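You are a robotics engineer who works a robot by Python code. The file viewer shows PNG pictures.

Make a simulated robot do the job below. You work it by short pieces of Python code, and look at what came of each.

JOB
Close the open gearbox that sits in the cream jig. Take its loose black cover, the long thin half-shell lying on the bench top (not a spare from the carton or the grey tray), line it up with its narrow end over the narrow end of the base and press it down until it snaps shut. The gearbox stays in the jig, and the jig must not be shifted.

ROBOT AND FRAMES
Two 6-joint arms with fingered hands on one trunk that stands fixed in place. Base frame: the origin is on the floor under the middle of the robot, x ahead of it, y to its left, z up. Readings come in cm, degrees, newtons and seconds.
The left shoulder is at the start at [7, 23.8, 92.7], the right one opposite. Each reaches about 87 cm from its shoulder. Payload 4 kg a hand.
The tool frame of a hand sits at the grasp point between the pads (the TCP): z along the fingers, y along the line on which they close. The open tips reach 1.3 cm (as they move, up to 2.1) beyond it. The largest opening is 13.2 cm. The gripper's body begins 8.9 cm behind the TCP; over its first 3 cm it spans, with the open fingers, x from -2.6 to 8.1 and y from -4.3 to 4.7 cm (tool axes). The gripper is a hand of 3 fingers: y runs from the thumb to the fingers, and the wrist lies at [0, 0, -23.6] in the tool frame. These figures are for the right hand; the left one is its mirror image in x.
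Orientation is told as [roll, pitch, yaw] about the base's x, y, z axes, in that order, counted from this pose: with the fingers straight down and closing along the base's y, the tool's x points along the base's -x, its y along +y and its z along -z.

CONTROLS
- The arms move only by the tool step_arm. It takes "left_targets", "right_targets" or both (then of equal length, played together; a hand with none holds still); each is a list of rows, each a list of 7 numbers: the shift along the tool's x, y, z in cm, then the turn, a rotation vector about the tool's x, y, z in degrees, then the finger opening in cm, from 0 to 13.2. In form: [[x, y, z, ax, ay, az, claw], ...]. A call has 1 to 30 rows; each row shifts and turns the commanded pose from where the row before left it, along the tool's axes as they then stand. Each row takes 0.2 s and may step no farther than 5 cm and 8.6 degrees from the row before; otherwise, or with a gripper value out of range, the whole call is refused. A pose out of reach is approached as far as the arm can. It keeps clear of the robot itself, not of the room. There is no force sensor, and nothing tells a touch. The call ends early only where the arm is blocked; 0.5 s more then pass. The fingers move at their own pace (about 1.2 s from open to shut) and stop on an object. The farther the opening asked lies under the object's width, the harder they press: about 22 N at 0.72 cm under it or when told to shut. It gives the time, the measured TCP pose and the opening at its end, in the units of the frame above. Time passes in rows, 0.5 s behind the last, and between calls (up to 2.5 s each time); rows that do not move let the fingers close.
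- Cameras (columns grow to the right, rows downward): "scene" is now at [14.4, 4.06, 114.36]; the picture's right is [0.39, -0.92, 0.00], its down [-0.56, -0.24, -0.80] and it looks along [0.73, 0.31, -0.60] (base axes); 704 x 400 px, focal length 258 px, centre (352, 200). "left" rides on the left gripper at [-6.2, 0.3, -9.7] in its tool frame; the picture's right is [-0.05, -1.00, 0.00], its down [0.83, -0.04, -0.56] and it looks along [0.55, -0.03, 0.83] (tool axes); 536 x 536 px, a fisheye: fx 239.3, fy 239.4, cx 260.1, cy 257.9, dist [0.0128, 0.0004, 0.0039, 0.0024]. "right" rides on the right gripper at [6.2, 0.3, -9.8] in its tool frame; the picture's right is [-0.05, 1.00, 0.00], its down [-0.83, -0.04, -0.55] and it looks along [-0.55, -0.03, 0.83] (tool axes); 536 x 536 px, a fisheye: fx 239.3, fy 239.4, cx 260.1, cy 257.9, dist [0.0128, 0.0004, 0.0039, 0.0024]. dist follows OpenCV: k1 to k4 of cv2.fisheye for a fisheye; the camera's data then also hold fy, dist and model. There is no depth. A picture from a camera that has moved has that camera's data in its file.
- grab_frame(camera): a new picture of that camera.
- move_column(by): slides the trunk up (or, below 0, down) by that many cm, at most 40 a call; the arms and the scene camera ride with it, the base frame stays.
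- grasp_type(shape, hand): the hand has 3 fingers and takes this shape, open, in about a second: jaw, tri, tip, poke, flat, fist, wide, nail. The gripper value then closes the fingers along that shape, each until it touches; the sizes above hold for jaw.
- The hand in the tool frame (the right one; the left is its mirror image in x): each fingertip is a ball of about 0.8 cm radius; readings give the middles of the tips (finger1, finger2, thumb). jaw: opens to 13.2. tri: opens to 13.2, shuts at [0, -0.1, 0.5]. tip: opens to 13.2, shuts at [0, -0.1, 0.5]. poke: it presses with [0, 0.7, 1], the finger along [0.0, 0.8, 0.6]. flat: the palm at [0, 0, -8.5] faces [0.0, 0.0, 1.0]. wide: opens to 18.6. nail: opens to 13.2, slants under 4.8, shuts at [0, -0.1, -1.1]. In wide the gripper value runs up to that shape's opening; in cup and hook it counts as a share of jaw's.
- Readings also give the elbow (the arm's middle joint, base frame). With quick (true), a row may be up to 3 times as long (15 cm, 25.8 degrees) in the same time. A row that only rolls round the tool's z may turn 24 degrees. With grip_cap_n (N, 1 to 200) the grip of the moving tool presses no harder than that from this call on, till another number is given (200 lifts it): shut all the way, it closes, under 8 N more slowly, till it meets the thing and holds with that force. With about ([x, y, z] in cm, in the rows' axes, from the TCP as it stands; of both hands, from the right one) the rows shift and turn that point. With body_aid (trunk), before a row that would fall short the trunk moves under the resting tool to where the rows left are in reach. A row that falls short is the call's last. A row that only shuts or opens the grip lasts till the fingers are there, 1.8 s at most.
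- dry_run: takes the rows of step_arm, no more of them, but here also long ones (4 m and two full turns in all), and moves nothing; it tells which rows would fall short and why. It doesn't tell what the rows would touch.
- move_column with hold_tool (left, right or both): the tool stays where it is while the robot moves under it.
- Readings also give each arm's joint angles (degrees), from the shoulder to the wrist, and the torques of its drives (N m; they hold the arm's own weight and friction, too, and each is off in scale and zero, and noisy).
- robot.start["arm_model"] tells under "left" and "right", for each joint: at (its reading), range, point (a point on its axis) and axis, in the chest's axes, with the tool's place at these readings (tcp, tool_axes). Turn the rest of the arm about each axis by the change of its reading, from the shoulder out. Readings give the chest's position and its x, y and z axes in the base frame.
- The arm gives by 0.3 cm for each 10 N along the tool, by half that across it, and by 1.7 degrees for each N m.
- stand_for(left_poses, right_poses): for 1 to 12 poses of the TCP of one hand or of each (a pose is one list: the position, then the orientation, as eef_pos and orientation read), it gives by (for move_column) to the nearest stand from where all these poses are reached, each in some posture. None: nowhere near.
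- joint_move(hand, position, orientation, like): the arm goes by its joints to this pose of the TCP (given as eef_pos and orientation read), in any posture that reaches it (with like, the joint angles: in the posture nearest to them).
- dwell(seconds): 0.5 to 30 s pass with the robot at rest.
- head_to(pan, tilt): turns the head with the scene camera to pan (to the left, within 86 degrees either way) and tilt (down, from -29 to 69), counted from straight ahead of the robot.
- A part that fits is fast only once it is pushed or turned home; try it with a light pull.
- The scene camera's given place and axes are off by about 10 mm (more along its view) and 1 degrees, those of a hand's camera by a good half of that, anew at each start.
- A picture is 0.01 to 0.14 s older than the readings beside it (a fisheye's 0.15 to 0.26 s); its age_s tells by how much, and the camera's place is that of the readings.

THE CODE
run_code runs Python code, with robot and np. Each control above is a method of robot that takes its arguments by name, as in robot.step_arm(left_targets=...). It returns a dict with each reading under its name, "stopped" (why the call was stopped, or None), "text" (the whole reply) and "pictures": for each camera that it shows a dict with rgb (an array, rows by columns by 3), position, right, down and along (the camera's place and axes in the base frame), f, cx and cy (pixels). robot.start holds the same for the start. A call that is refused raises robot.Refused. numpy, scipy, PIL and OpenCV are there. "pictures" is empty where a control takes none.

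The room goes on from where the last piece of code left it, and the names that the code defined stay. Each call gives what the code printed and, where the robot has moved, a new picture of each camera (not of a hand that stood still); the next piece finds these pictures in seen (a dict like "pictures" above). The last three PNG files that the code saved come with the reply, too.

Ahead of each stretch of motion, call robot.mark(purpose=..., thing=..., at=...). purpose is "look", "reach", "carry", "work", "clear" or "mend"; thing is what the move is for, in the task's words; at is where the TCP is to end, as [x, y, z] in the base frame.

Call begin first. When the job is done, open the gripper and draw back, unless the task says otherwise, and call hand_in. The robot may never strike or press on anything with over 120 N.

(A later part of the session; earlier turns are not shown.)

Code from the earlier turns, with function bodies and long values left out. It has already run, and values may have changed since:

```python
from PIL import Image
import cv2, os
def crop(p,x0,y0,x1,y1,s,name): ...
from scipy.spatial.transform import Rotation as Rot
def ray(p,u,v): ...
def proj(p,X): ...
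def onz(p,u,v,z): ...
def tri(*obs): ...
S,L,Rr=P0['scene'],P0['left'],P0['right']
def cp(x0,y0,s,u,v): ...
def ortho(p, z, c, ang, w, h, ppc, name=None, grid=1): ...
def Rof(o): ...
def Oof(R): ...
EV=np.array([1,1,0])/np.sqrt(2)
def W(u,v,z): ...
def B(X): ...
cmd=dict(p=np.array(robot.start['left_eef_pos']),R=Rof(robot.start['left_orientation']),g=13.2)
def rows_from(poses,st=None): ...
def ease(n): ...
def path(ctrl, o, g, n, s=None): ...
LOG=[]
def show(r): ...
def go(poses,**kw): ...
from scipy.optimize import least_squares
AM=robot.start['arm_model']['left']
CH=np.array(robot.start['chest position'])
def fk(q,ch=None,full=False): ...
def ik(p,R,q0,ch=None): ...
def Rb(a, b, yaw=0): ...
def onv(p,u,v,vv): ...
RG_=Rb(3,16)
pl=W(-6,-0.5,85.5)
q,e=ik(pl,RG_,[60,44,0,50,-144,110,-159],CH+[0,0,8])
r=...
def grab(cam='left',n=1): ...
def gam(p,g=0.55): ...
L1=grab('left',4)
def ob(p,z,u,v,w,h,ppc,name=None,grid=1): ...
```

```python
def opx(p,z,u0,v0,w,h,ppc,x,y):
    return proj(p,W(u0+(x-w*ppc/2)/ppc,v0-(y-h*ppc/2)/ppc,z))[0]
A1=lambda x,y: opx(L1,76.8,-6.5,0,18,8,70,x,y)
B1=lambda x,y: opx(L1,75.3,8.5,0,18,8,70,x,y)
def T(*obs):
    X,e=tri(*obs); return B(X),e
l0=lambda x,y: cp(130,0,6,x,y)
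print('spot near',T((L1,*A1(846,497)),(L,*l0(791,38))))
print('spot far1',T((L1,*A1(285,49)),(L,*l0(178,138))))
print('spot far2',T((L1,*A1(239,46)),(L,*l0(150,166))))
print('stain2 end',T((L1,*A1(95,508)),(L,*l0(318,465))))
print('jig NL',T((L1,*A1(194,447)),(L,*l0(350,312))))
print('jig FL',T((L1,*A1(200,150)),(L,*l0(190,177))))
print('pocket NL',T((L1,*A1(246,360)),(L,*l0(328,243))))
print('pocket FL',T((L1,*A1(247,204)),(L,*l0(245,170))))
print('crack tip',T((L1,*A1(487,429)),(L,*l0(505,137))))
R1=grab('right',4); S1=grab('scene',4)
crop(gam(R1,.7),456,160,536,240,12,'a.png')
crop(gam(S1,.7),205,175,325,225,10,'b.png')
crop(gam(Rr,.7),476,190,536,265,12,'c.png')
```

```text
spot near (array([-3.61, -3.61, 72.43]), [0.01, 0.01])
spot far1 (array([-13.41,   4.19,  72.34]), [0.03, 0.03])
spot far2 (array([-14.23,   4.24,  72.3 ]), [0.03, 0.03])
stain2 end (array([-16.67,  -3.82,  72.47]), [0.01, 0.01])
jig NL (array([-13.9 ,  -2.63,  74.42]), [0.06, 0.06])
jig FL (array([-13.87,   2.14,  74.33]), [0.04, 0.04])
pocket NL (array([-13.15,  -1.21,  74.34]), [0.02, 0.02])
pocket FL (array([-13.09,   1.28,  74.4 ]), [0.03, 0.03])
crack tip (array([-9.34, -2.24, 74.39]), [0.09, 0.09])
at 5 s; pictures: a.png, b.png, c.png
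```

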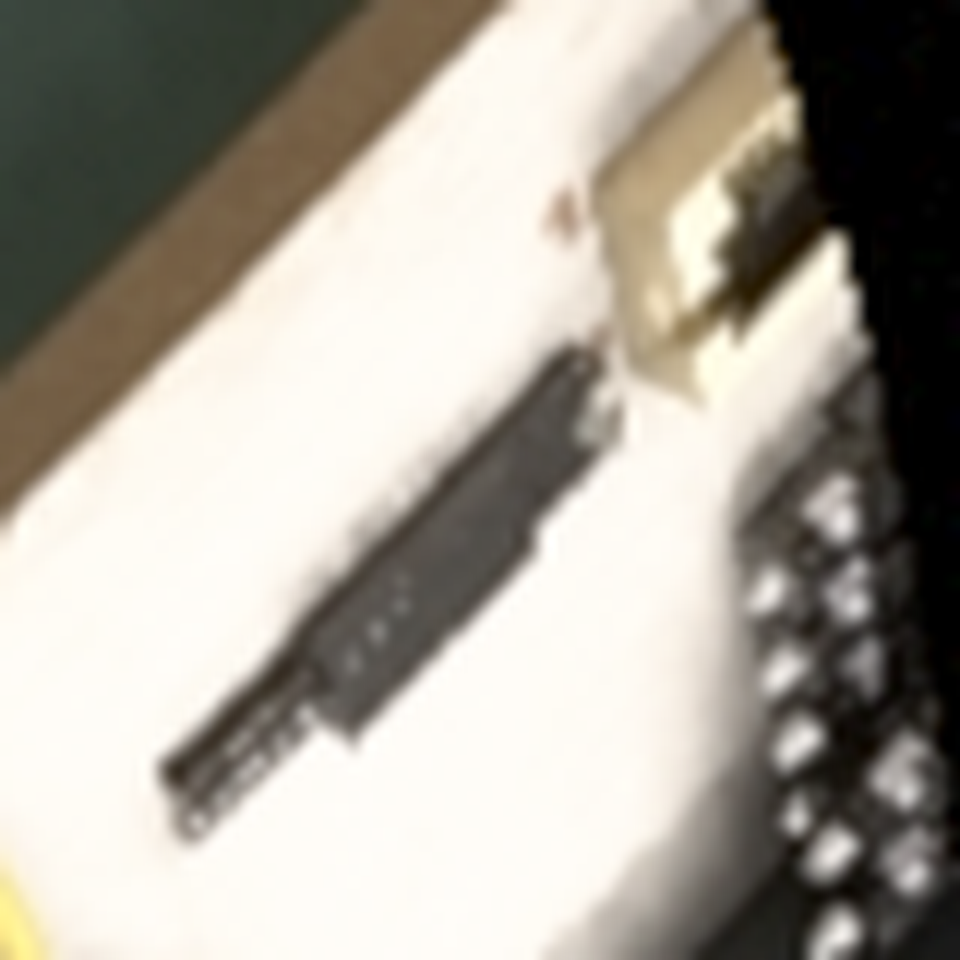

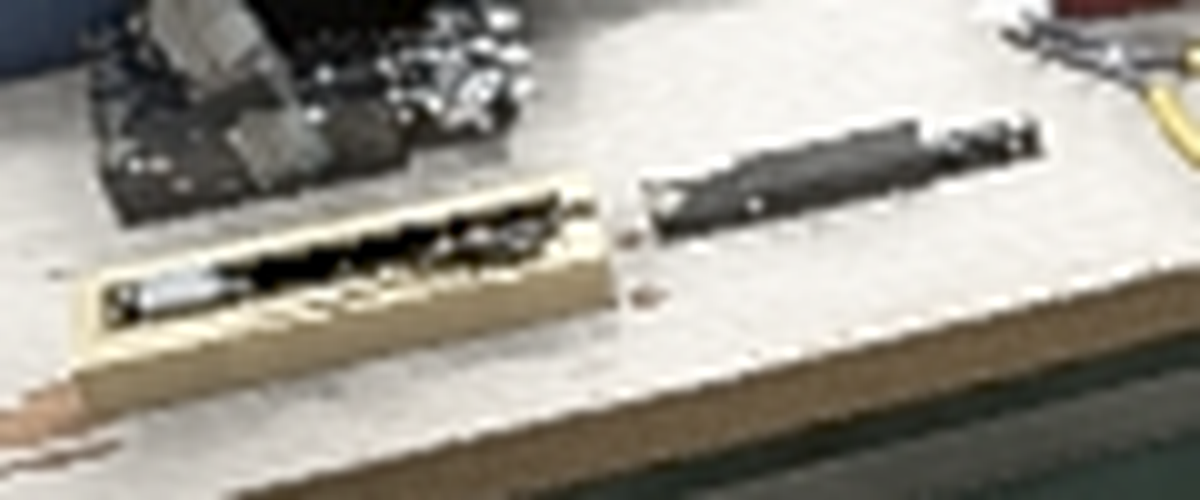

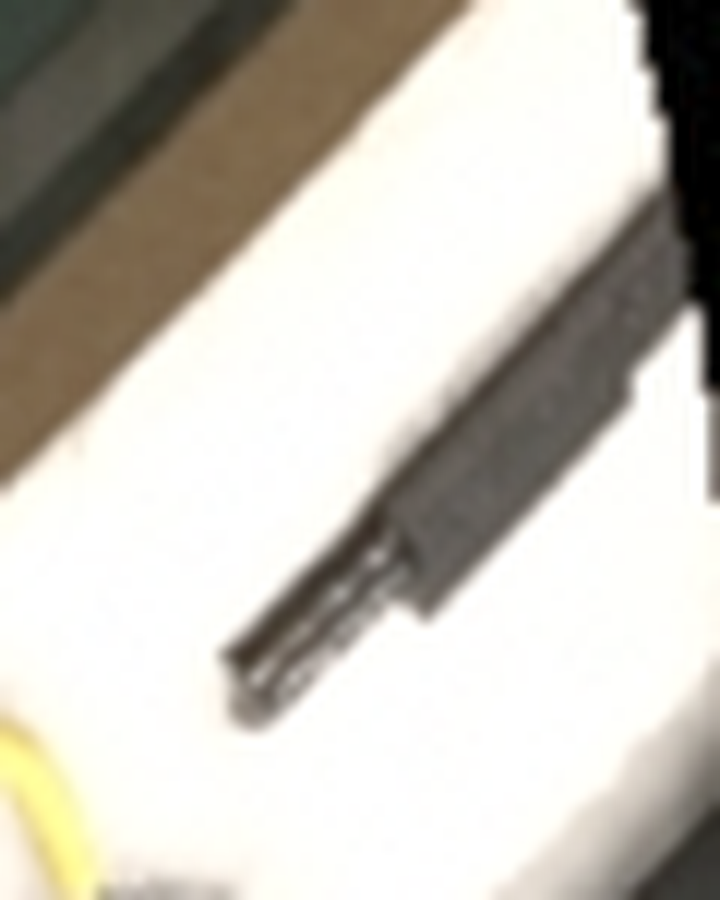

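```python
def toolpose(r): return np.array(r['left_eef_pos']),Rof(r['left_orientation'])
def camtool(p,r):
    P,Q=toolpose(r); return Q.T@(p['position']-P), Q.T@np.stack([p['right'],p['down'],p['along']],1)
r1=LOG[-1]
np.set_printoptions(precision=4)
print(camtool(L,robot.start)); print(camtool(L1,r1))
np.set_printoptions(precision=2)
def sphere_outline(p,C,rad=0.8,n=60):
    d=C-p['position']; D=np.linalg.norm(d); d/=D; a=np.cross(d,[0,0,1.]); a/=np.linalg.norm(a); b=np.cross(d,a)
    al=np.arcsin(rad/D); t=np.linspace(0,2*np.pi,n,endpoint=False)
    return proj(p,p['position']+np.cos(al)*d+np.sin(al)*(np.cos(t)[:,None]*a+np.sin(t)[:,None]*b))
def tipview(p,r,name,half=30,s=8,g=.7):
    P,Q=toolpose(r); ims=[]
    for t in r['left_fingertips']:
        o=sphere_outline(p,P+Q@np.array(t)); c=o.mean(0).round().astype(int); x0,y0=c-half
        im=np.array(Image.fromarray(gam(p,g)['rgb']).crop((x0,y0,x0+2*half,y0+2*half)).resize((2*half*s,)*2,Image.BICUBIC))
        for u,v in o: cv2.circle(im,(int((u-x0+.5)*s),int((v-y0+.5)*s)),1,(255,0,0),-1)
        ims.append(im); print(t,o.mean(0),x0,y0)
    Image.fromarray(np.hstack(ims)).save(name)
tipview(L1,r1,'a.png'); tipview(L,robot.start,'b.png')
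```

```text
(array([-6.15,  0.29, -9.88]), array([[-0.0506,  0.83  ,  0.5555],
       [-0.9987, -0.0417, -0.0287],
       [-0.0007, -0.5563,  0.8311]]))
(array([-6.4526,  0.2929, -9.8848]), array([[-0.0527,  0.8322,  0.5519],
       [-0.9985, -0.0432, -0.0302],
       [-0.0013, -0.5527,  0.8333]]))
[-1.26, 7.36, 0.53] [122.7  225.33] 93 195
[1.16, 7.35, 0.55] [132.44 262.4 ] 102 232
[-0.03, -7.46, 0.47] [389.08 257.15] 359 227
[-1.26, 7.36, 0.53] [121.81 219.56] 92 190
[1.16, 7.35, 0.55] [131.58 257.39] 102 227
[-0.03, -7.46, 0.47] [391.13 251.63] 361 222
at 5 s; pictures: a.png, b.png
```

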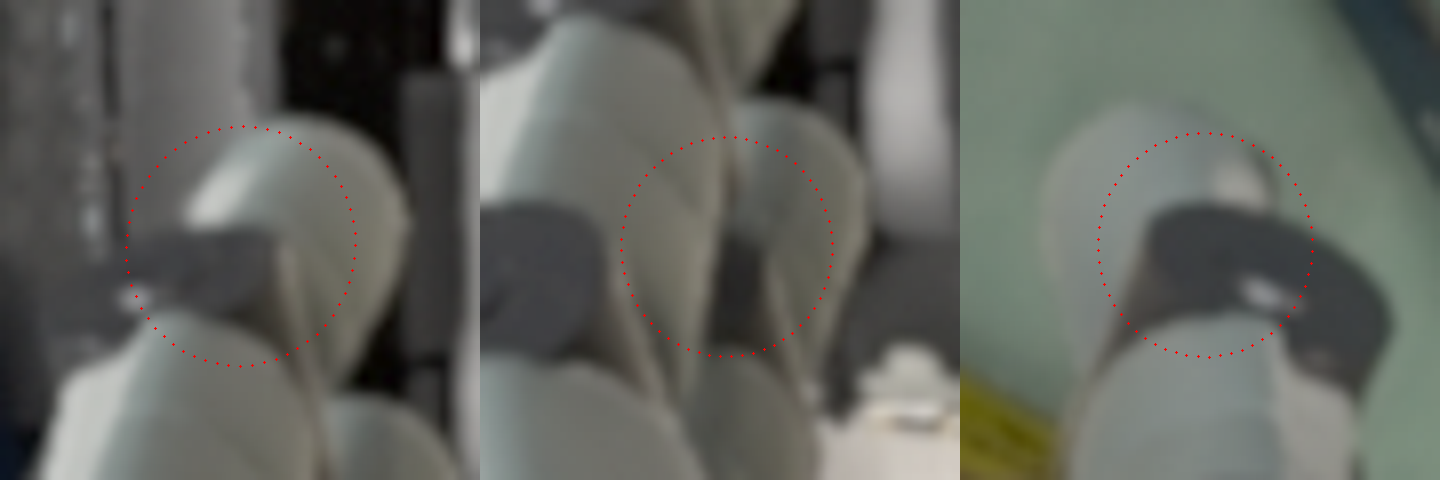

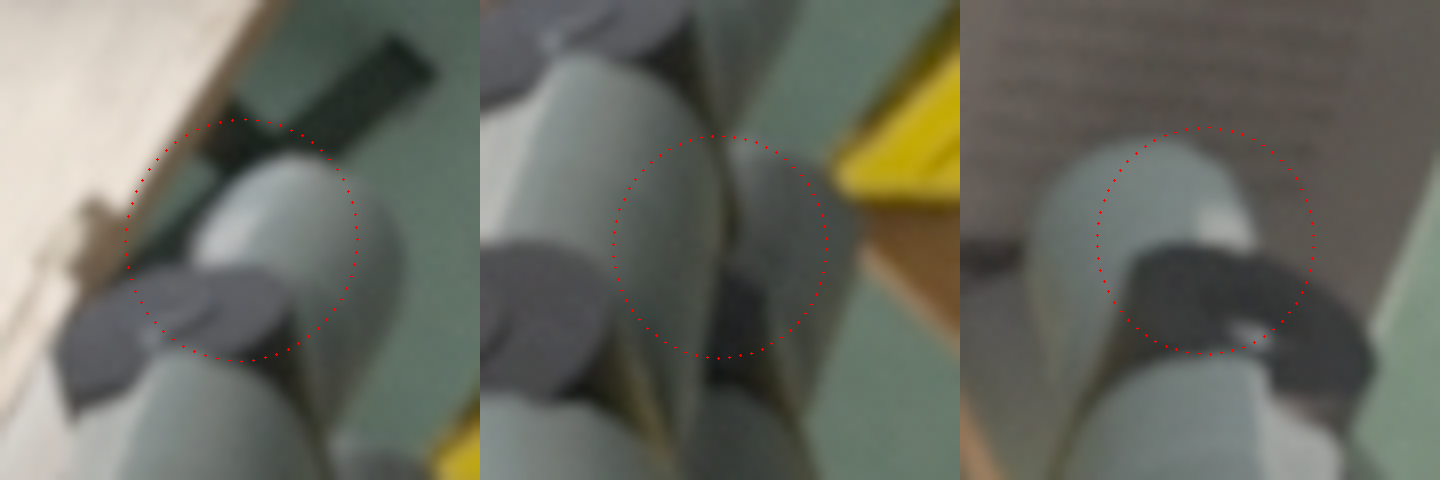

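```python
def grab(cam='left',n=1):
    rs=[robot.grab_frame(camera=cam) for _ in range(n)]; ps=[r['pictures'][cam] for r in rs]
    p=dict(ps[-1]); p['rgb']=np.mean([x['rgb'].astype(float) for x in ps],0).round().astype(np.uint8); p['r']=rs[-1]; p['cam']=cam
    if n>1:
        d=np.ptp([x['position'] for x in ps],axis=0)
        if d.max()>0.02: print('cam moved',d)
    return p
L1b=grab('left',4); show(L1b['r'])
print(L1b['position'],L1['position'],np.abs(L1b['rgb'].astype(int)-L1['rgb']).mean())
np.set_printoptions(precision=4); print(camtool(L1b,L1b['r'])); np.set_printoptions(precision=2)
L['r']=robot.start; L1['r']=L1b['r']
for p,c in ((L,'left'),(L1,'left'),(S,'scene'),(S1,'scene'),(Rr,'right'),(R1,'right')): p['cam']=c
tipview(L1b,L1b['r'],'a.png')
ob(gam(L,1),72.4,-14,0,24,18,45,'b.png'); ob(gam(L1,1),72.4,-14,0,24,18,45,'c.png')
```

```text
Traceback (most recent call last):
  File "code11", line 9, in <module>
    L1b=grab('left',4); show(L1b['r'])
                        ~~~~^^^^^^^^^^
  File "code4", line 33, in show
    print('t',r['time'],'stopped',r['stopped'],'| uvz',B(r['left_eef_pos']),'cmd',B(cmd['p']),'ori',r['left_orientation'],'open',r['left_opening'])
              ~^^^^^^^^
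KeyError: 'time'
at 5 s; pictures: none, as the robot has not moved
```

```python
print(L1b['r'].keys(), L1b['r']['text'])
print(L1b['position'],L1['position'],seen['left']['position'],np.abs(L1b['rgb'].astype(int)-L1['rgb']).mean())
CT,CR=camtool(L,robot.start)
def tool_from_cam(p):
    Q=np.stack([p['right'],p['down'],p['along']],1)@CR.T; return p['position']-Q@CT,Q
P,Q=tool_from_cam(L1b); print(B(P),Oof(Q), B(r1['left_eef_pos']), B(cmd['p']))
P,Q=tool_from_cam(seen['left']); print(B(P),Oof(Q))
for p,c in ((L,'left'),(L1,'left'),(S,'scene'),(S1,'scene'),(Rr,'right'),(R1,'right')): p['cam']=c
ob(gam(L,1),72.4,-14,0,24,18,45,'b.png'); ob(gam(L1,1),72.4,-14,0,24,18,45,'c.png')
```

```text
dict_keys(['stopped', 'text', 'taken', 'pictures']) taken
[59.72 55.29 96.59] [59.72 55.29 96.59] [59.72 55.29 96.59] 3.873526490680924
[-5.7  -0.45 85.39] [  2.95 -16.05 -45.49] [-6.04 -0.44 85.32] [-6.  -0.5 85.5]
[-5.7  -0.45 85.39] [  2.95 -16.05 -45.49]
at 5 s; pictures: b.png, c.png
```

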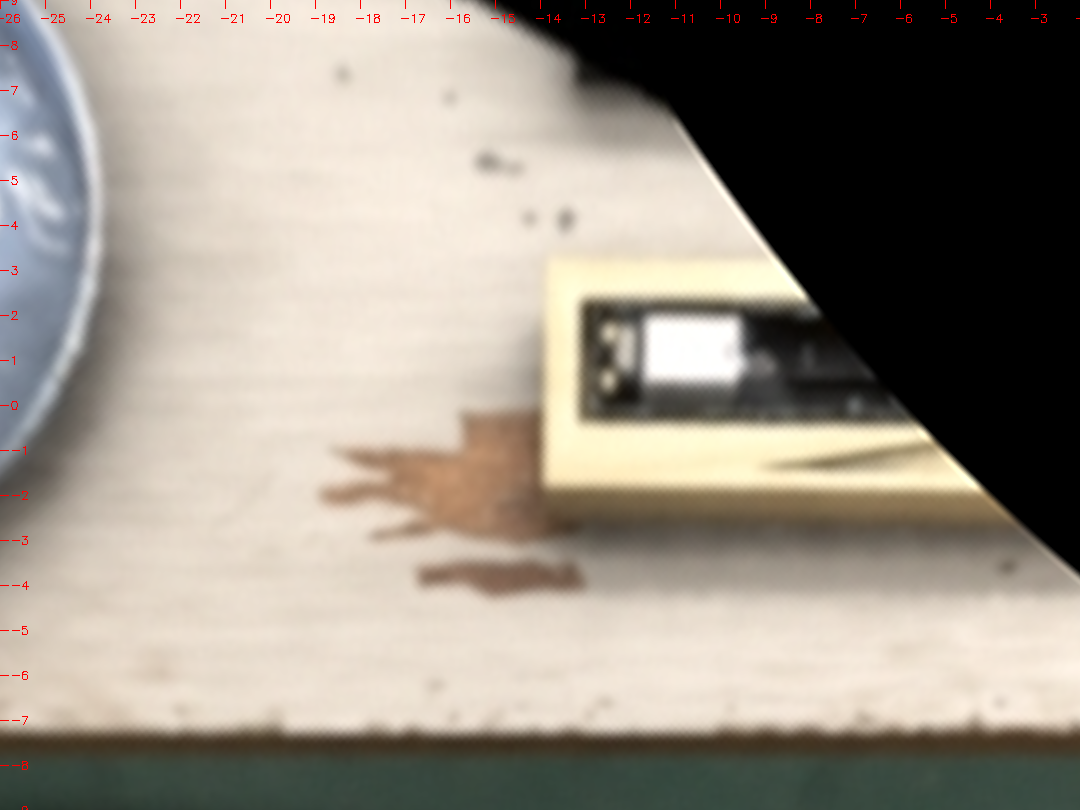

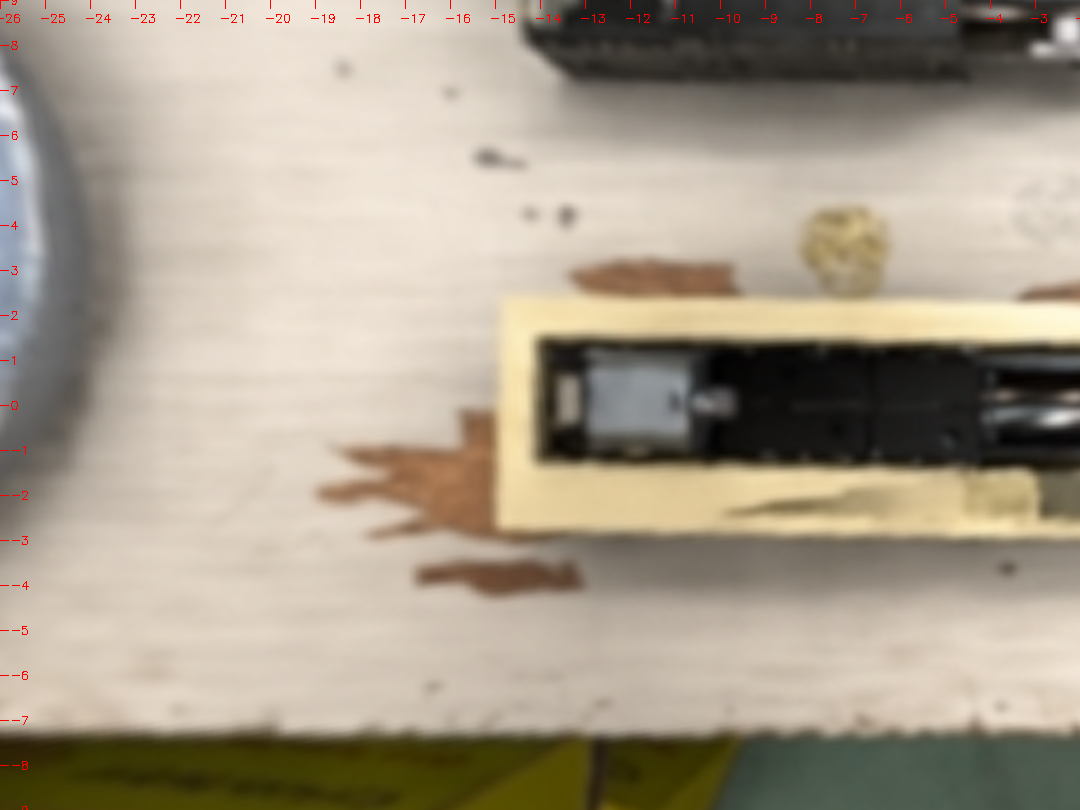

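```python
def blob(p,z,u,v,rad=0.45,ppc=40):
    # darkness centroid of a speck near (u,v), returned as a picture pixel
    for _ in range(3):
        im=ortho(p,z,W(u,v,0),-45,2*rad*1.5,2*rad*1.5,ppc,None,0).astype(float).mean(2); n=im.shape[0]
        xx,yy=np.meshgrid((np.arange(im.shape[1])+.5-im.shape[1]/2)/ppc,-(np.arange(n)+.5-n/2)/ppc); rr=np.hypot(xx,yy)
        w=np.clip(np.median(im[rr>rad])-im,0,None)*(rr<rad); w=np.clip(w-0.4*w.max(),0,None)
        u+=(w*xx).sum()/w.sum(); v+=(w*yy).sum()/w.sum()
    return proj(p,W(u,v,z))[0]
OBS=[] # (point name, picture, pixel, sigma)
SPECK={'s1':(-18.4,7.4),'s2':(-16,6.9),'s3':(-15.2,5.45),'s4':(-14.25,4.2),'s5':(-13.4,4.15),'s6':(-3.6,-3.6),'s7':(-16.35,-6.25)}
for k,(u,v) in SPECK.items():
    for p in (L,L1): OBS.append(('T'+k,p,blob(p,72.4,u,v),0.3))
def add(n,*o,s=0.6):
    for p,px in o: OBS.append((n,p,np.array(px,float),s))
s0=lambda x,y: cp(170,125,7,x,y); s1=lambda x,y: cp(205,175,10,x,y); rr1=lambda x,y: cp(456,160,12,x,y); rr0=lambda x,y: cp(476,190,12,x,y)
add('JNL',(L1,A1(194,447)),(L,l0(350,312)),(S,s0(227,437)),(S1,s1(76,372)))
add('JFL',(L1,A1(200,150)),(L,l0(190,177)),(S,s0(226,378)),(S1,s1(76,272)))
add('JpNL',(L1,A1(246,360)),(L,l0(328,243))); add('JpFL',(L1,A1(247,204)),(L,l0(245,170)))
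add('JNR',(L1,A1(1126,464)),(S,s0(630,360)),(S1,s1(610,255)),(R1,rr1(668,210)))
add('JFR',(L1,A1(1131,163)),(S,s0(615,308)),(S1,s1(590,170)),(R1,rr1(705,410)))
add('Tst',(L1,A1(1152,432)),(S,s0(659,396)),(S1,s1(647,297)),(R1,rr1(564,215)))
add('Cfar',(L1,B1(752,151)),(S,s0(860,277)),(S1,s1(916,120)),(R1,rr1(354,744)),(Rr,rr0(428,620)))
add('TcovNL',(L1,B1(170,297)),(S,s0(665,358)),(S1,s1(658,242)),(R1,rr1(565,345)))
add('TcovNR',(L1,B1(945,290)),(S,s0(957,303)),(S1,s1(1042,155)),(R1,rr1(157,772)),(Rr,rr0(221,655)),s=1)
TIPOBS=[([-1.26,7.36,.53],(128.0,223.6)),([1.16,7.35,.55],(136.4,257.5)),([-.03,-7.46,.47],(382.5,252.4))]
CTn=np.array([-6.2,0.3,-9.75])
def corr(p,m,e=None):
    q=dict(p); M=np.stack([p['right'],p['down'],p['along']],1); U,_,Vt=np.linalg.svd(M); M=U@Vt
    if e is not None: m=m+e
    q['position']=p['position']+M@m[:3]; M=M@Rot.from_rotvec(m[3:],degrees=True).as_matrix()
    q['right'],q['down'],q['along']=M.T; return q
def BA(tips=True,verbose=True,pn=(0.1,0.15)):
    names=sorted({o[0] for o in OBS}); pics=[]
    for o in OBS:
        if not any(o[1] is p for p in pics): pics.append(o[1])
    pi=lambda p:[i for i,x in enumerate(pics) if x is p][0]
    cams=['left','right','scene']
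    X0=[tri(*[(o[1],*o[2]) for o in OBS if o[0]==n])[0] for n in names]
    x0=np.r_[np.zeros(18),np.zeros(6*len(pics)),73,75,np.ravel(X0)]; k=18+6*len(pics)
    sig={'left':np.r_[.35,.35,.7,.35,.35,.35],'right':np.r_[.35,.35,.7,.35,.35,.35],'scene':np.r_[.6,.6,1.2,.6,.6,.6]}
    tc=dict(L); tc['position']=CTn; tc['right'],tc['down'],tc['along']=CR.T
    oi=[(names.index(o[0]),pi(o[1])) for o in OBS]
    def f(x):
        m={c:x[6*i:6*i+6] for i,c in enumerate(cams)}; E=x[18:k].reshape(-1,6); X=x[k+2:].reshape(-1,3)
        cs=[corr(p,m[p['cam']],E[i]) for i,p in enumerate(pics)]
        r=[(proj(cs[j],X[i])[0]-o[2])/o[3] for (i,j),o in zip(oi,OBS)]
        r+=[m[c]/sig[c] for c in cams]+[(E/np.r_[[pn[0]]*3,[pn[1]]*3]).ravel()]
        r+=[[(X[i,2]-x[k])/0.02] for i,n in enumerate(names) if n[0]=='T']+[[(X[i,2]-x[k+1])/0.02] for i,n in enumerate(names) if n[0]=='J']
        if tips:
            c=corr(tc,m['left']); r+=[(proj(c,np.array(t))[0]-px)/1.5 for t,px in TIPOBS]
        return np.concatenate(r)
    s=least_squares(f,x0,loss='soft_l1',f_scale=1.5); x=s.x; cov=np.linalg.inv(s.jac.T@s.jac)
    out=dict(m={c:x[6*i:6*i+6] for i,c in enumerate(cams)},X={n:x[k+2:].reshape(-1,3)[i] for i,n in enumerate(names)},zt=x[k],zj=x[k+1],pics=pics,E=x[18:k].reshape(-1,6))
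    out['cam']=lambda p: corr(p,out['m'][p['cam']],out['E'][pi(p)] if any(p is x for x in pics) else None)
    print('cost',round(s.cost,1),'table',x[k].round(2),'+-',np.sqrt(cov[k,k]).round(2),'jig',x[k+1].round(2),out['m'])
    if verbose:
        print(out['E'])
        for i,n in enumerate(names): print(n,B(out['X'][n]),[np.round(np.linalg.norm(s.fun[2*j:2*j+2])*o[3],1).item() for j,o in enumerate(OBS) if o[0]==n])
    return out
ba=BA(False,False); ba=BA(True)
```

```text
cost 34.3 table 73.49 +- 0.53 jig 75.4 {'left': array([ 0.25,  0.25, -0.46, -0.07, -0.37, -0.26]), 'right': array([ 0.02, -0.17, -0.29,  0.24,  0.11, -0.01]), 'scene': array([-0.18,  0.26,  0.54, -0.31,  0.07, -0.06])}
cost 35.8 table 74.0 +- 0.26 jig 75.9 {'left': array([ 0.26,  0.07, -0.89, -0.04, -0.45, -0.03]), 'right': array([ 0.08, -0.01, -0.41,  0.16,  0.15,  0.14]), 'scene': array([-0.19,  0.08,  0.82, -0.15,  0.12,  0.12])}
[[ 0.07  0.04 -0.05  0.01 -0.1   0.14]
 [-0.04  0.01  0.07 -0.04  0.03 -0.17]
 [ 0.    0.    0.   -0.02  0.03  0.01]
 [-0.01 -0.    0.    0.01 -0.02 -0.01]
 [ 0.01  0.01 -0.01  0.01  0.04  0.05]
 [-0.   -0.02  0.01  0.02 -0.02 -0.03]]
Cfar [10.97  1.92 75.13] [0.1, 0.2, 0.3, 0.3, 0.0]
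JFL [-13.39   1.99  75.9 ] [0.1, 0.4, 0.8, 0.4]
JFR [ 1.06  1.8  75.89] [0.2, 0.4, 0.1, 0.3]
JNL [-13.41  -2.64  75.9 ] [0.5, 0.4, 0.5, 0.2]
JNR [ 1.   -2.86 75.9 ] [0.1, 0.4, 0.1, 0.2]
JpFL [-12.62   1.16  75.9 ] [0.3, 0.3]
JpNL [-12.66  -1.27  75.9 ] [0.1, 0.2]
TcovNL [ 2.5  -0.22 74.  ] [0.3, 0.8, 0.3, 0.5]
TcovNR [14.65 -0.09 74.  ] [0.3, 0.2, 0.3, 0.4, 0.3]
Ts1 [-17.76   7.14  74.  ] [0.0, 0.0]
Ts2 [-15.43   6.64  74.  ] [0.1, 0.1]
Ts3 [-14.58   5.22  74.  ] [0.1, 0.1]
Ts4 [-13.71   4.    74.  ] [0.2, 0.1]
Ts5 [-12.93   3.96  74.  ] [0.2, 0.1]
Ts6 [-3.46 -3.21 74.01] [1.8, 3.4]
Ts7 [-15.8   -6.16  74.  ] [0.3, 0.3]
Tst [ 1.74 -2.5  74.  ] [0.3, 0.4, 0.4, 0.3]
at 5 s; pictures: none, as the robot has not moved
```

```python
OBS[:]=[o for o in OBS if o[0]!='Ts6']
add('Ts6',(L1,blob(L1,72.4,-3.6,-3.6)),(L,l0(791,38)),s=0.4)
ba=BA(True,False)
CHn=np.array(r1['chest position']); qn=r1['left_joint angles']; print('fk check',fk(qn,CHn)[0],r1['left_eef_pos'])
TP=np.array([[-1.26,1.85,.53],[1.16,1.85,.55],[-.03,-1.95,.45]])
for a,b in [(4,10),(4.5,10.5),(4,11),(4.5,12),(5,12),(3,14)]:
    s=f'{a},{b} tip z {(Rb(a,b)@TP.T)[2]}'
    for nm,p in (('mid',W(-1,.3,80.5)),('covUp',W(7.7,.85,78.5)),('cov',W(7.7,.85,75.25)),('jig',W(-7.2,0,77.2))):
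        q,e=ik(p,Rb(a,b),qn,CHn); s+=f' | {nm} el{q[3]:.0f} q5 {q[4]:.0f} q6 {q[5]:.0f} q7 {q[6]:.0f} e{e:.1f}'
    print(s)
Rg=Rb(4.5,11.5)
ps=path([W(-1,.3,80.5)],Rg,4.6,6)
print(robot.dry_run(left_targets=rows_from(ps+[(W(7.7,.85,78.5),Rg,4.6),(W(7.7,.85,75.2),Rg,4.6),(W(7.7,.85,79),Rg,4.6),(W(-7.2,0,78.5),Rg,4.6),(W(-7.2,0,77),Rg,4.6)]))['text'])
```

```text
cost 9.3 table 73.93 +- 0.26 jig 75.87 {'left': array([ 0.19,  0.07, -0.91,  0.01, -0.2 , -0.03]), 'right': array([-0.01,  0.  , -0.4 ,  0.17,  0.12,  0.15]), 'scene': array([-0.1 ,  0.1 ,  0.5 , -0.2 ,  0.18,  0.18])}
fk check [57.41 57.83 85.65] [57.42, 57.96, 85.32]
4,10 tip z [-0.17 -0.61 -0.57] | mid el50 q5 -154 q6 110 q7 -158 e0.0 | covUp el32 q5 -164 q6 99 q7 -157 e0.2 | cov el30 q5 -164 q6 95 q7 -157 e0.0 | jig el57 q5 -143 q6 108 q7 -158 e0.0
4.5,10.5 tip z [-0.15 -0.6  -0.59] | mid el51 q5 -153 q6 110 q7 -157 e0.0 | covUp el33 q5 -164 q6 99 q7 -157 e0.0 | cov el33 q5 -163 q6 96 q7 -157 e0.0 | jig el58 q5 -141 q6 107 q7 -157 e0.0
4,11 tip z [-0.15 -0.63 -0.57] | mid el51 q5 -152 q6 110 q7 -157 e0.0 | covUp el32 q5 -163 q6 99 q7 -157 e0.0 | cov el31 q5 -162 q6 96 q7 -157 e0.0 | jig el57 q5 -141 q6 107 q7 -158 e0.0
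4.5,12 tip z [-0.11 -0.63 -0.59] | mid el52 q5 -150 q6 109 q7 -157 e0.0 | covUp el35 q5 -162 q6 99 q7 -157 e0.0 | cov el34 q5 -160 q6 96 q7 -157 e0.0 | jig el58 q5 -139 q6 107 q7 -157 e0.0
5,12 tip z [-0.09 -0.61 -0.6 ] | mid el53 q5 -150 q6 109 q7 -156 e0.0 | covUp el36 q5 -161 q6 100 q7 -156 e0.0 | cov el36 q5 -160 q6 96 q7 -157 e0.0 | jig el59 q5 -139 q6 106 q7 -157 e0.0
3,14 tip z [-0.11 -0.72 -0.53] | mid el50 q5 -148 q6 109 q7 -157 e0.0 | covUp el32 q5 -160 q6 99 q7 -157 e0.0 | cov el31 q5 -158 q6 95 q7 -158 e0.0 | jig el55 q5 -137 q6 106 q7 -158 e0.0
every row is in reach
left fingertips at the last pose, as now bent (base frame): [[63.1, 63.4, 77.3], [61.4, 65.1, 76.8], [51.7, 53.8, 76.0]]
at 5 s; pictures: scene
```

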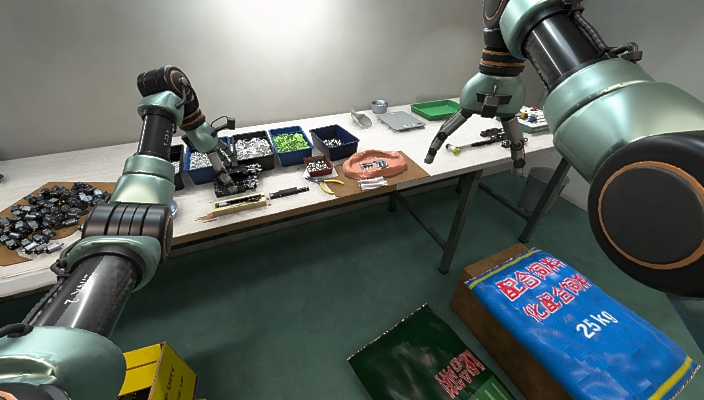

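```python
tgt=W(-1,.3,80.3)
ps=path([tgt],Rg,4.6,6); ps=[(p,Q,g) for (p,Q,_),g in zip(ps,[11,8.8,6.8,5.4,4.6,4.6])]
robot.mark(purpose='reach',thing='loose black cover',at=[float(x) for x in tgt])
r2=go(ps)
```

```text
t 7.0 stopped None | uvz [-1.    0.35 80.38] cmd [-1.   0.3 80.3] ori [4.6, -11.7, -46.0] open 5.24
  tips [[-1.19, 3.14, 0.64], [1.22, 3.14, 0.53], [0.05, -3.89, 0.45]] q [61.2, 38.3, 0.0, 52.8, -150.2, 109.2, -156.6] tau [16.39, 6.09, 0.92, 5.5, 0.09, -0.22, 0.11]
at 7 s; pictures: scene, left
```

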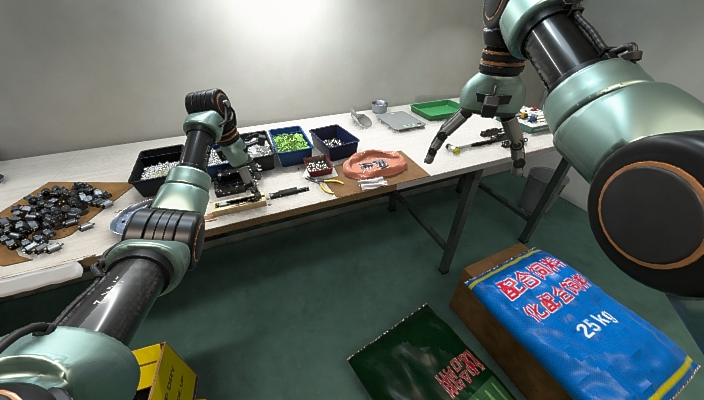

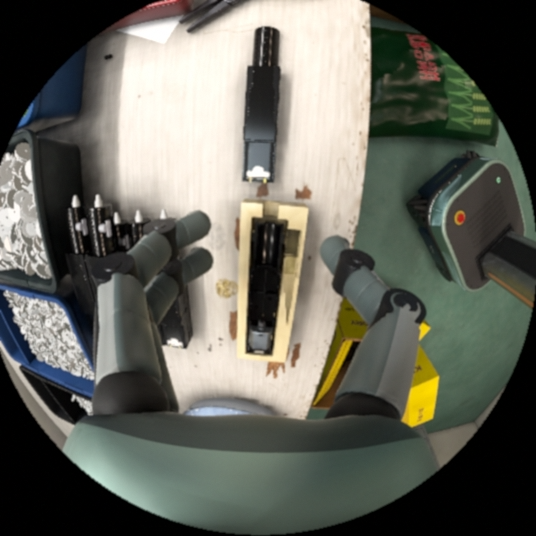

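```python
L2=grab('left',5)
P,Q=tool_from_cam(L2); print(B(P),Oof(Q))
C2=ba['cam'](L2); C1=ba['cam'](L1)
ob(gam(C2,.6),75.87,-6,0,18,8,75,'a.png')
ob(gam(C2,.6),74.6,8.5,0.5,18,8,75,'b.png')
ob(gam(C1,.6),75.87,-6,0,18,8,75,'c.png')
print(robot.dry_run(left_targets=[[0,0,0,0,0,0,4.6]])['text'])
```

```text
[-0.83  0.33 80.05] [  4.72 -11.9  -45.91]
every row is in reach
left fingertips at the last pose, as now bent (base frame): [[64.8, 56.3, 80.2], [63.1, 58.0, 79.7], [59.1, 52.3, 79.5]]
at 7 s; pictures: scene, a.png, b.png, c.png
```

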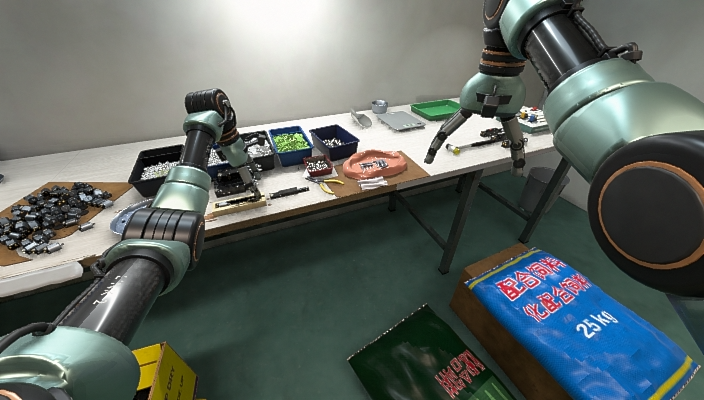

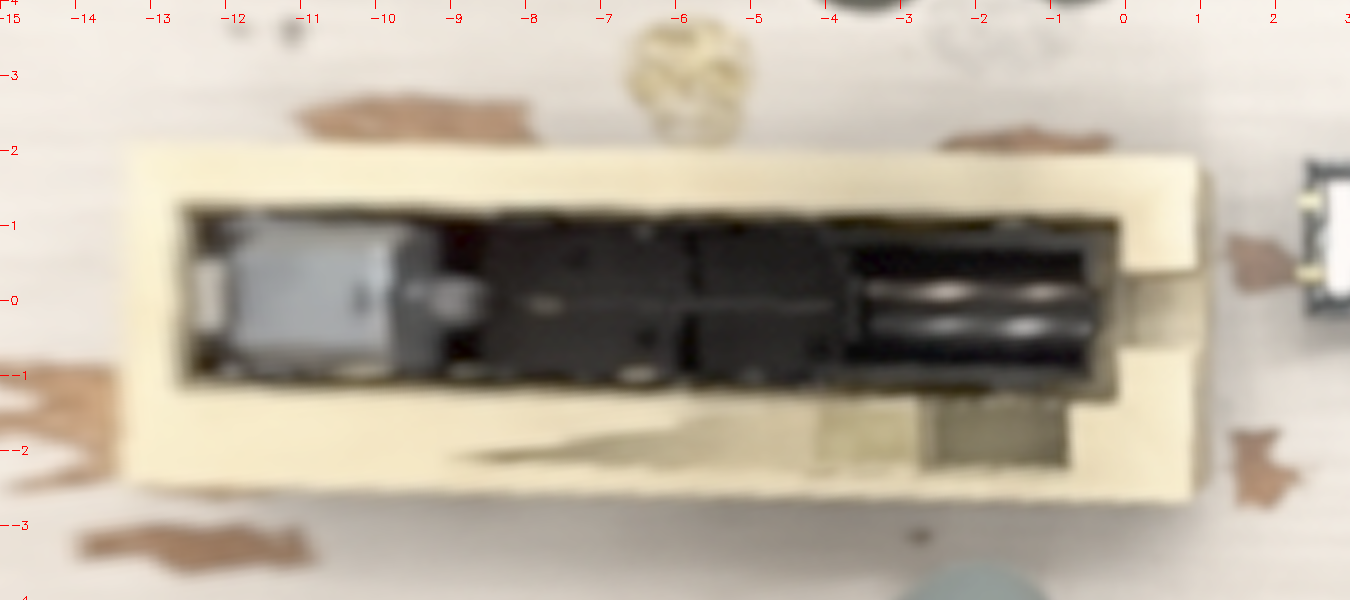

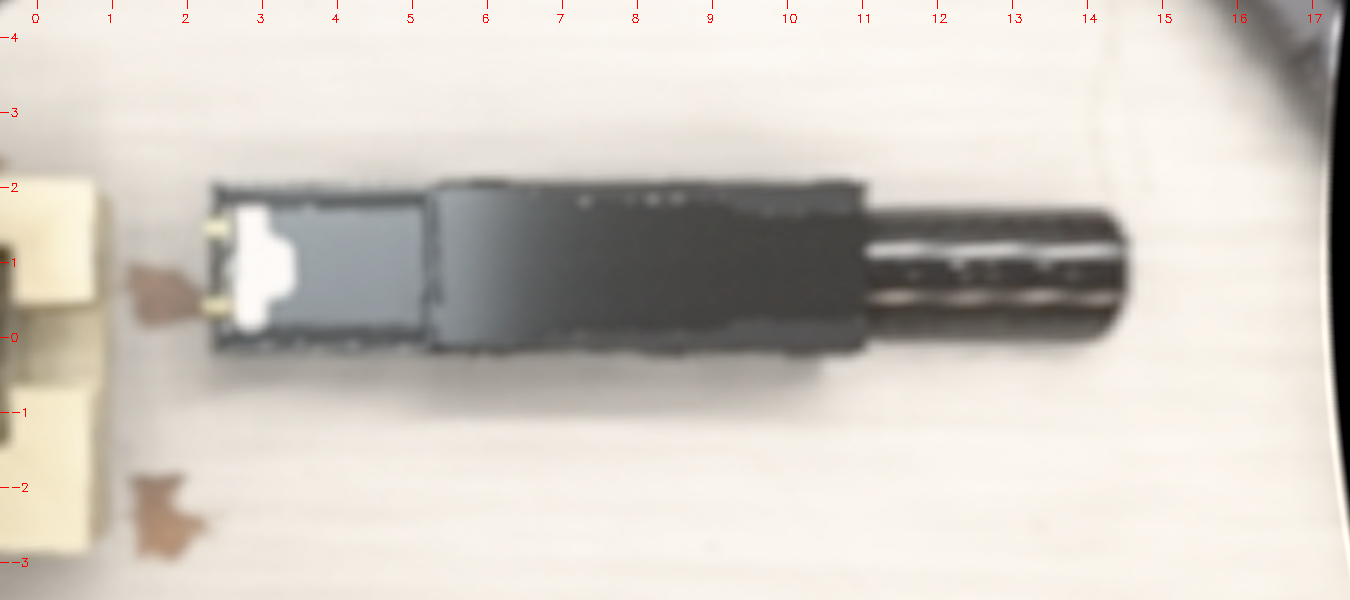

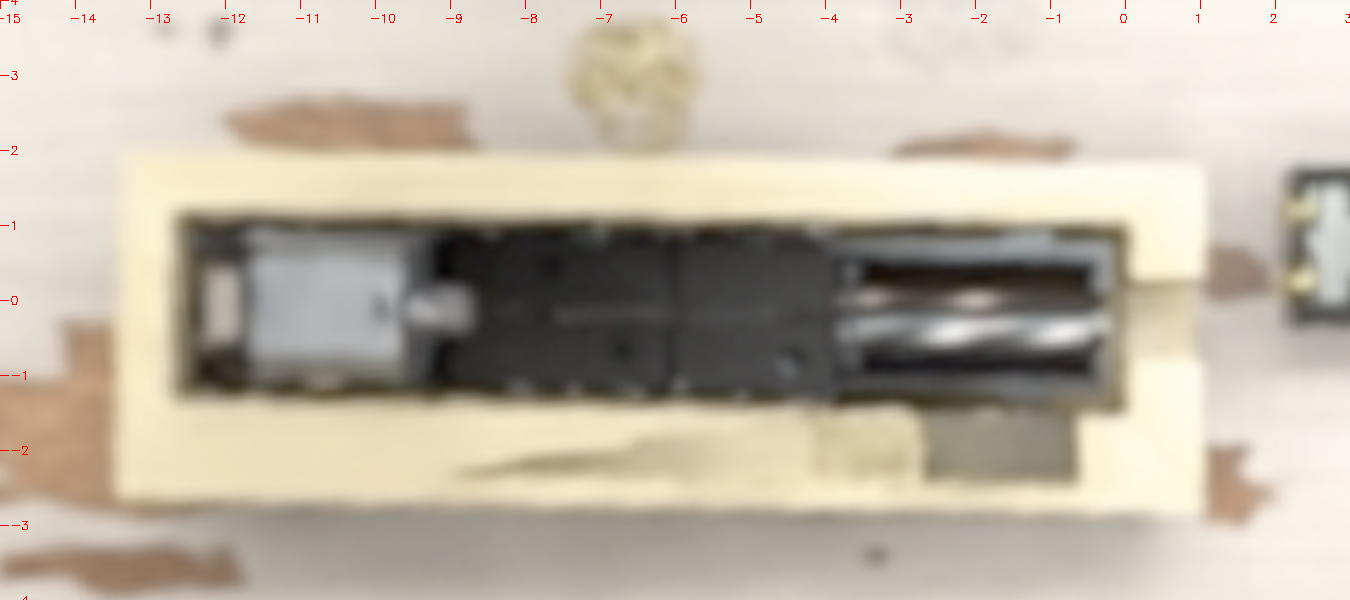

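```python
tipsW=np.array([[64.8,56.3,80.2],[63.1,58.0,79.7],[59.1,52.3,79.5]])
tt=(tipsW-cmd['p'])@cmd['R']; print(tt)
def toolcam(p,m):
    tc=dict(p); tc['position']=CTn; tc['right'],tc['down'],tc['along']=CR.T; return corr(tc,m)
def tipview2(p,tips,name,half=30,s=8,g=.7,rad=.8):
    c_=toolcam(p,ba['m']['left']); ims=[]
    for t in tips:
        o=sphere_outline(c_,np.array(t),rad); c=o.mean(0).round().astype(int); x0,y0=c-half
        im=np.array(Image.fromarray(gam(p,g)['rgb']).crop((x0,y0,x0+2*half,y0+2*half)).resize((2*half*s,)*2,Image.BICUBIC))
        for u,v in o: cv2.circle(im,(int((u-x0+.5)*s),int((v-y0+.5)*s)),1,(255,0,0),-1)
        ims.append(im); print(t,o.mean(0),x0,y0)
    Image.fromarray(np.hstack(ims)).save(name)
tipview2(L2,r2['left_fingertips'],'a.png')
tipview2(L1,r1['left_fingertips'],'b.png')
A2=lambda x,y: opx(C2,75.87,-6,0,18,8,75,x,y); A1b=lambda x,y: opx(C1,75.87,-6,0,18,8,75,x,y); B2=lambda x,y: opx(C2,74.6,8.5,.5,18,8,75,x,y)
for k in ('s1','s2','s3','s4','s5','s6'):
    u,v,z=B(ba['X']['T'+k]); px=blob(C2,z,u,v); print(k,px,proj(C2,ba['X']['T'+k]))
```

```text
[[-1.25  3.29  0.62]
 [ 1.2   3.25  0.63]
 [-0.05 -3.6   0.54]]
[-1.19, 3.14, 0.64] [198.65 223.49] 169 193
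[1.22, 3.14, 0.53] [201.77 262.21] 172 232
[0.05, -3.89, 0.45] [326.99 251.03] 297 221
[-1.26, 7.36, 0.53] [127.69 222.55] 98 193
[1.16, 7.35, 0.55] [136.66 258.06] 107 228
[-0.03, -7.46, 0.47] [382.55 252.71] 353 223
s1 [195.03 366.36] [[195.73 367.42]]
s2 [196.97 352.98] [[197.67 354.  ]]
s3 [209.05 349.4 ] [[209.79 350.35]]
s4 [219.72 345.14] [[220.63 345.83]]
s5 [219.62 339.49] [[220.67 340.23]]
s6 [308.84 258.38] [[310.51 257.54]]
at 7 s; pictures: a.png, b.png
```

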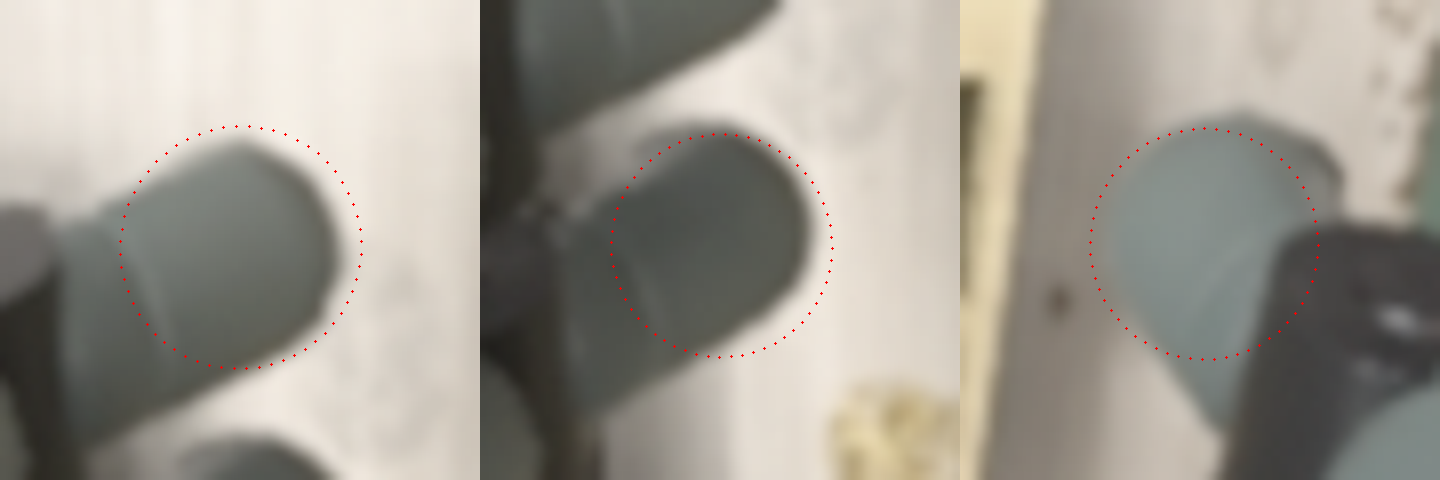

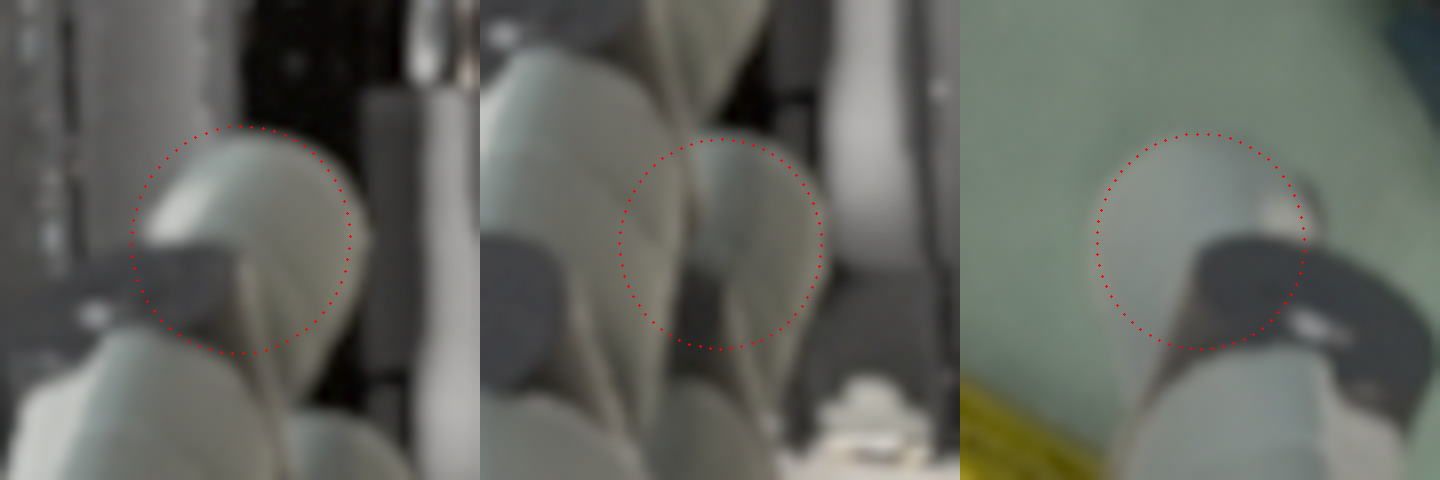

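```python
for k in ('s1','s2','s3','s4','s5','s6'):
    u,v,z=B(ba['X']['T'+k]); add('T'+k,(L2,blob(C2,z,u,v)),s=0.3)
add('JNL',(L2,A2(120,485))); add('JFL',(L2,A2(127,143))); add('JNR',(L2,A2(1193,503))); add('JFR',(L2,A2(1198,156)))
add('JpNL',(L2,A2(175,388))); add('JpFL',(L2,A2(177,203)))
add('JpNR',(L2,A2(1117,403)),(L1,A1b(1127,413)),s=.4); add('JpFR',(L2,A2(1120,218)),(L1,A1b(1129,223)),s=.4)
add('Jnotch',(L2,A2(1070,470)),(L1,A1b(1078,484)),s=.4)
add('Tst',(L2,B2(163,515))); add('Cfar',(L2,B2(867,181))); add('Cnear',(L2,B2(867,352)),(L1,B1(750,297)))
add('TcovNL',(L2,B2(212,354))); add('TcovNR',(L2,B2(1095,341)),s=1.5)
add('Cpin1',(L2,B2(214,228)),(L1,B1(180,190)),s=.4); add('Cpin2',(L2,B2(214,307)),(L1,B1(180,257)),s=.4)
add('Cwhite',(L2,B2(296,268)),(L1,B1(255,226)),s=.4)
add('Mdot',(L2,A2(362,298)),(L1,A1b(381,309)),s=.4); add('Bh1',(L2,A2(578,260)),(L1,A1b(551,265)),s=.4); add('Bh2',(L2,A2(648,338)),(L1,A1b(624,349)),s=.4)
add('Bend',(L2,A2(1098,315)),(L1,A1b(1114,322)),s=.5)
ba=BA(True)
```

```text
cost 17.7 table 73.81 +- 0.21 jig 75.79 {'left': array([ 0.23,  0.02, -0.92, -0.22, -0.33, -0.17]), 'right': array([ 0.01, -0.03, -0.4 ,  0.2 ,  0.12,  0.13]), 'scene': array([-0.16,  0.12,  0.6 , -0.23,  0.12,  0.18])}
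[[ 0.01  0.   -0.02  0.05 -0.    0.02]
 [-0.06  0.05  0.14 -0.05 -0.05 -0.02]
 [ 0.    0.01  0.   -0.03  0.02  0.01]
 [-0.01 -0.   -0.    0.01 -0.02 -0.  ]
 [ 0.01  0.01 -0.02  0.02  0.05  0.05]
 [-0.01 -0.02  0.01  0.02 -0.03 -0.03]
 [ 0.06 -0.04 -0.1  -0.04 -0.   -0.06]]
Bend [-0.27 -0.25 76.06] [0.1, 0.2]
Bh1 [-7.97  0.56 74.9 ] [0.3, 0.3]
Bh2 [-6.95 -0.58 74.92] [0.0, 0.0]
Cfar [10.95  2.   74.97] [0.3, 0.3, 0.3, 0.3, 0.0, 0.3]
Cnear [11.13 -0.21 74.59] [0.0, 0.0]
Cpin1 [ 2.41  1.4  74.81] [0.1, 0.1]
Cpin2 [ 2.41  0.37 74.79] [0.1, 0.1]
Cwhite [ 3.5   0.85 74.98] [0.1, 0.2]
JFL [-13.52   2.05  75.79] [0.1, 0.2, 0.8, 0.4, 0.1]
JFR [ 1.    1.88 75.79] [0.2, 0.5, 0.2, 0.5, 0.3]
JNL [-13.54  -2.59  75.79] [0.4, 0.3, 0.4, 0.3, 0.2]
JNR [ 0.95 -2.8  75.79] [0.3, 0.3, 0.1, 0.4, 0.3]
Jnotch [-0.71 -2.35 75.79] [0.2, 0.3]
JpFL [-12.77   1.22  75.79] [0.1, 0.3, 0.3]
JpFR [-0.05  1.07 75.79] [0.2, 0.3]
JpNL [-12.8   -1.24  75.79] [0.3, 0.1, 0.3]
JpNR [-0.08 -1.43 75.79] [0.0, 0.0]
Mdot [-9.82 -0.07 76.33] [0.1, 0.1]
TcovNL [ 2.38 -0.21 73.82] [0.8, 0.9, 0.5, 0.8, 0.9]
TcovNR [14.64 -0.03 73.82] [0.4, 0.2, 0.4, 0.6, 0.4, 0.1]
Ts1 [-17.95   7.24  73.81] [0.0, 0.0, 0.1]
Ts2 [-15.6    6.75  73.81] [0.0, 0.1, 0.1]
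Ts3 [-14.75   5.31  73.81] [0.1, 0.0, 0.1]
Ts4 [-13.88   4.09  73.81] [0.1, 0.1, 0.0]
Ts5 [-13.08   4.06  73.81] [0.1, 0.0, 0.1]
Ts6 [-3.5  -3.55 73.81] [0.3, 0.1, 0.1]
Ts7 [-15.94  -6.13  73.82] [0.2, 0.2]
Tst [ 1.66 -2.49 73.81] [0.4, 0.3, 0.3, 0.1, 0.3]
at 7 s; pictures: none, as the robot has not moved
```

```python
tgt=W(7.8,.89,77.0)
ps=path([W(6.5,.85,80.2),tgt],Rg,3.6,7)
robot.mark(purpose='reach',thing='loose black cover',at=[float(x) for x in W(7.8,.89,75.2)])
r3=go(ps)
```

```text
t 8.9 stopped None | uvz [ 7.83  0.93 77.12] cmd [ 7.8   0.89 77.  ] ori [4.6, -11.7, -46.0] open 3.69
  tips [[-1.18, 2.53, 0.56], [1.22, 2.59, 0.5], [0.0, -2.7, 0.37]] q [70.1, 27.3, 0.0, 35.3, -161.2, 98.3, -156.6] tau [18.47, 3.28, 0.93, 6.47, 0.14, -0.16, 0.14]
at 9 s; pictures: scene, left
```

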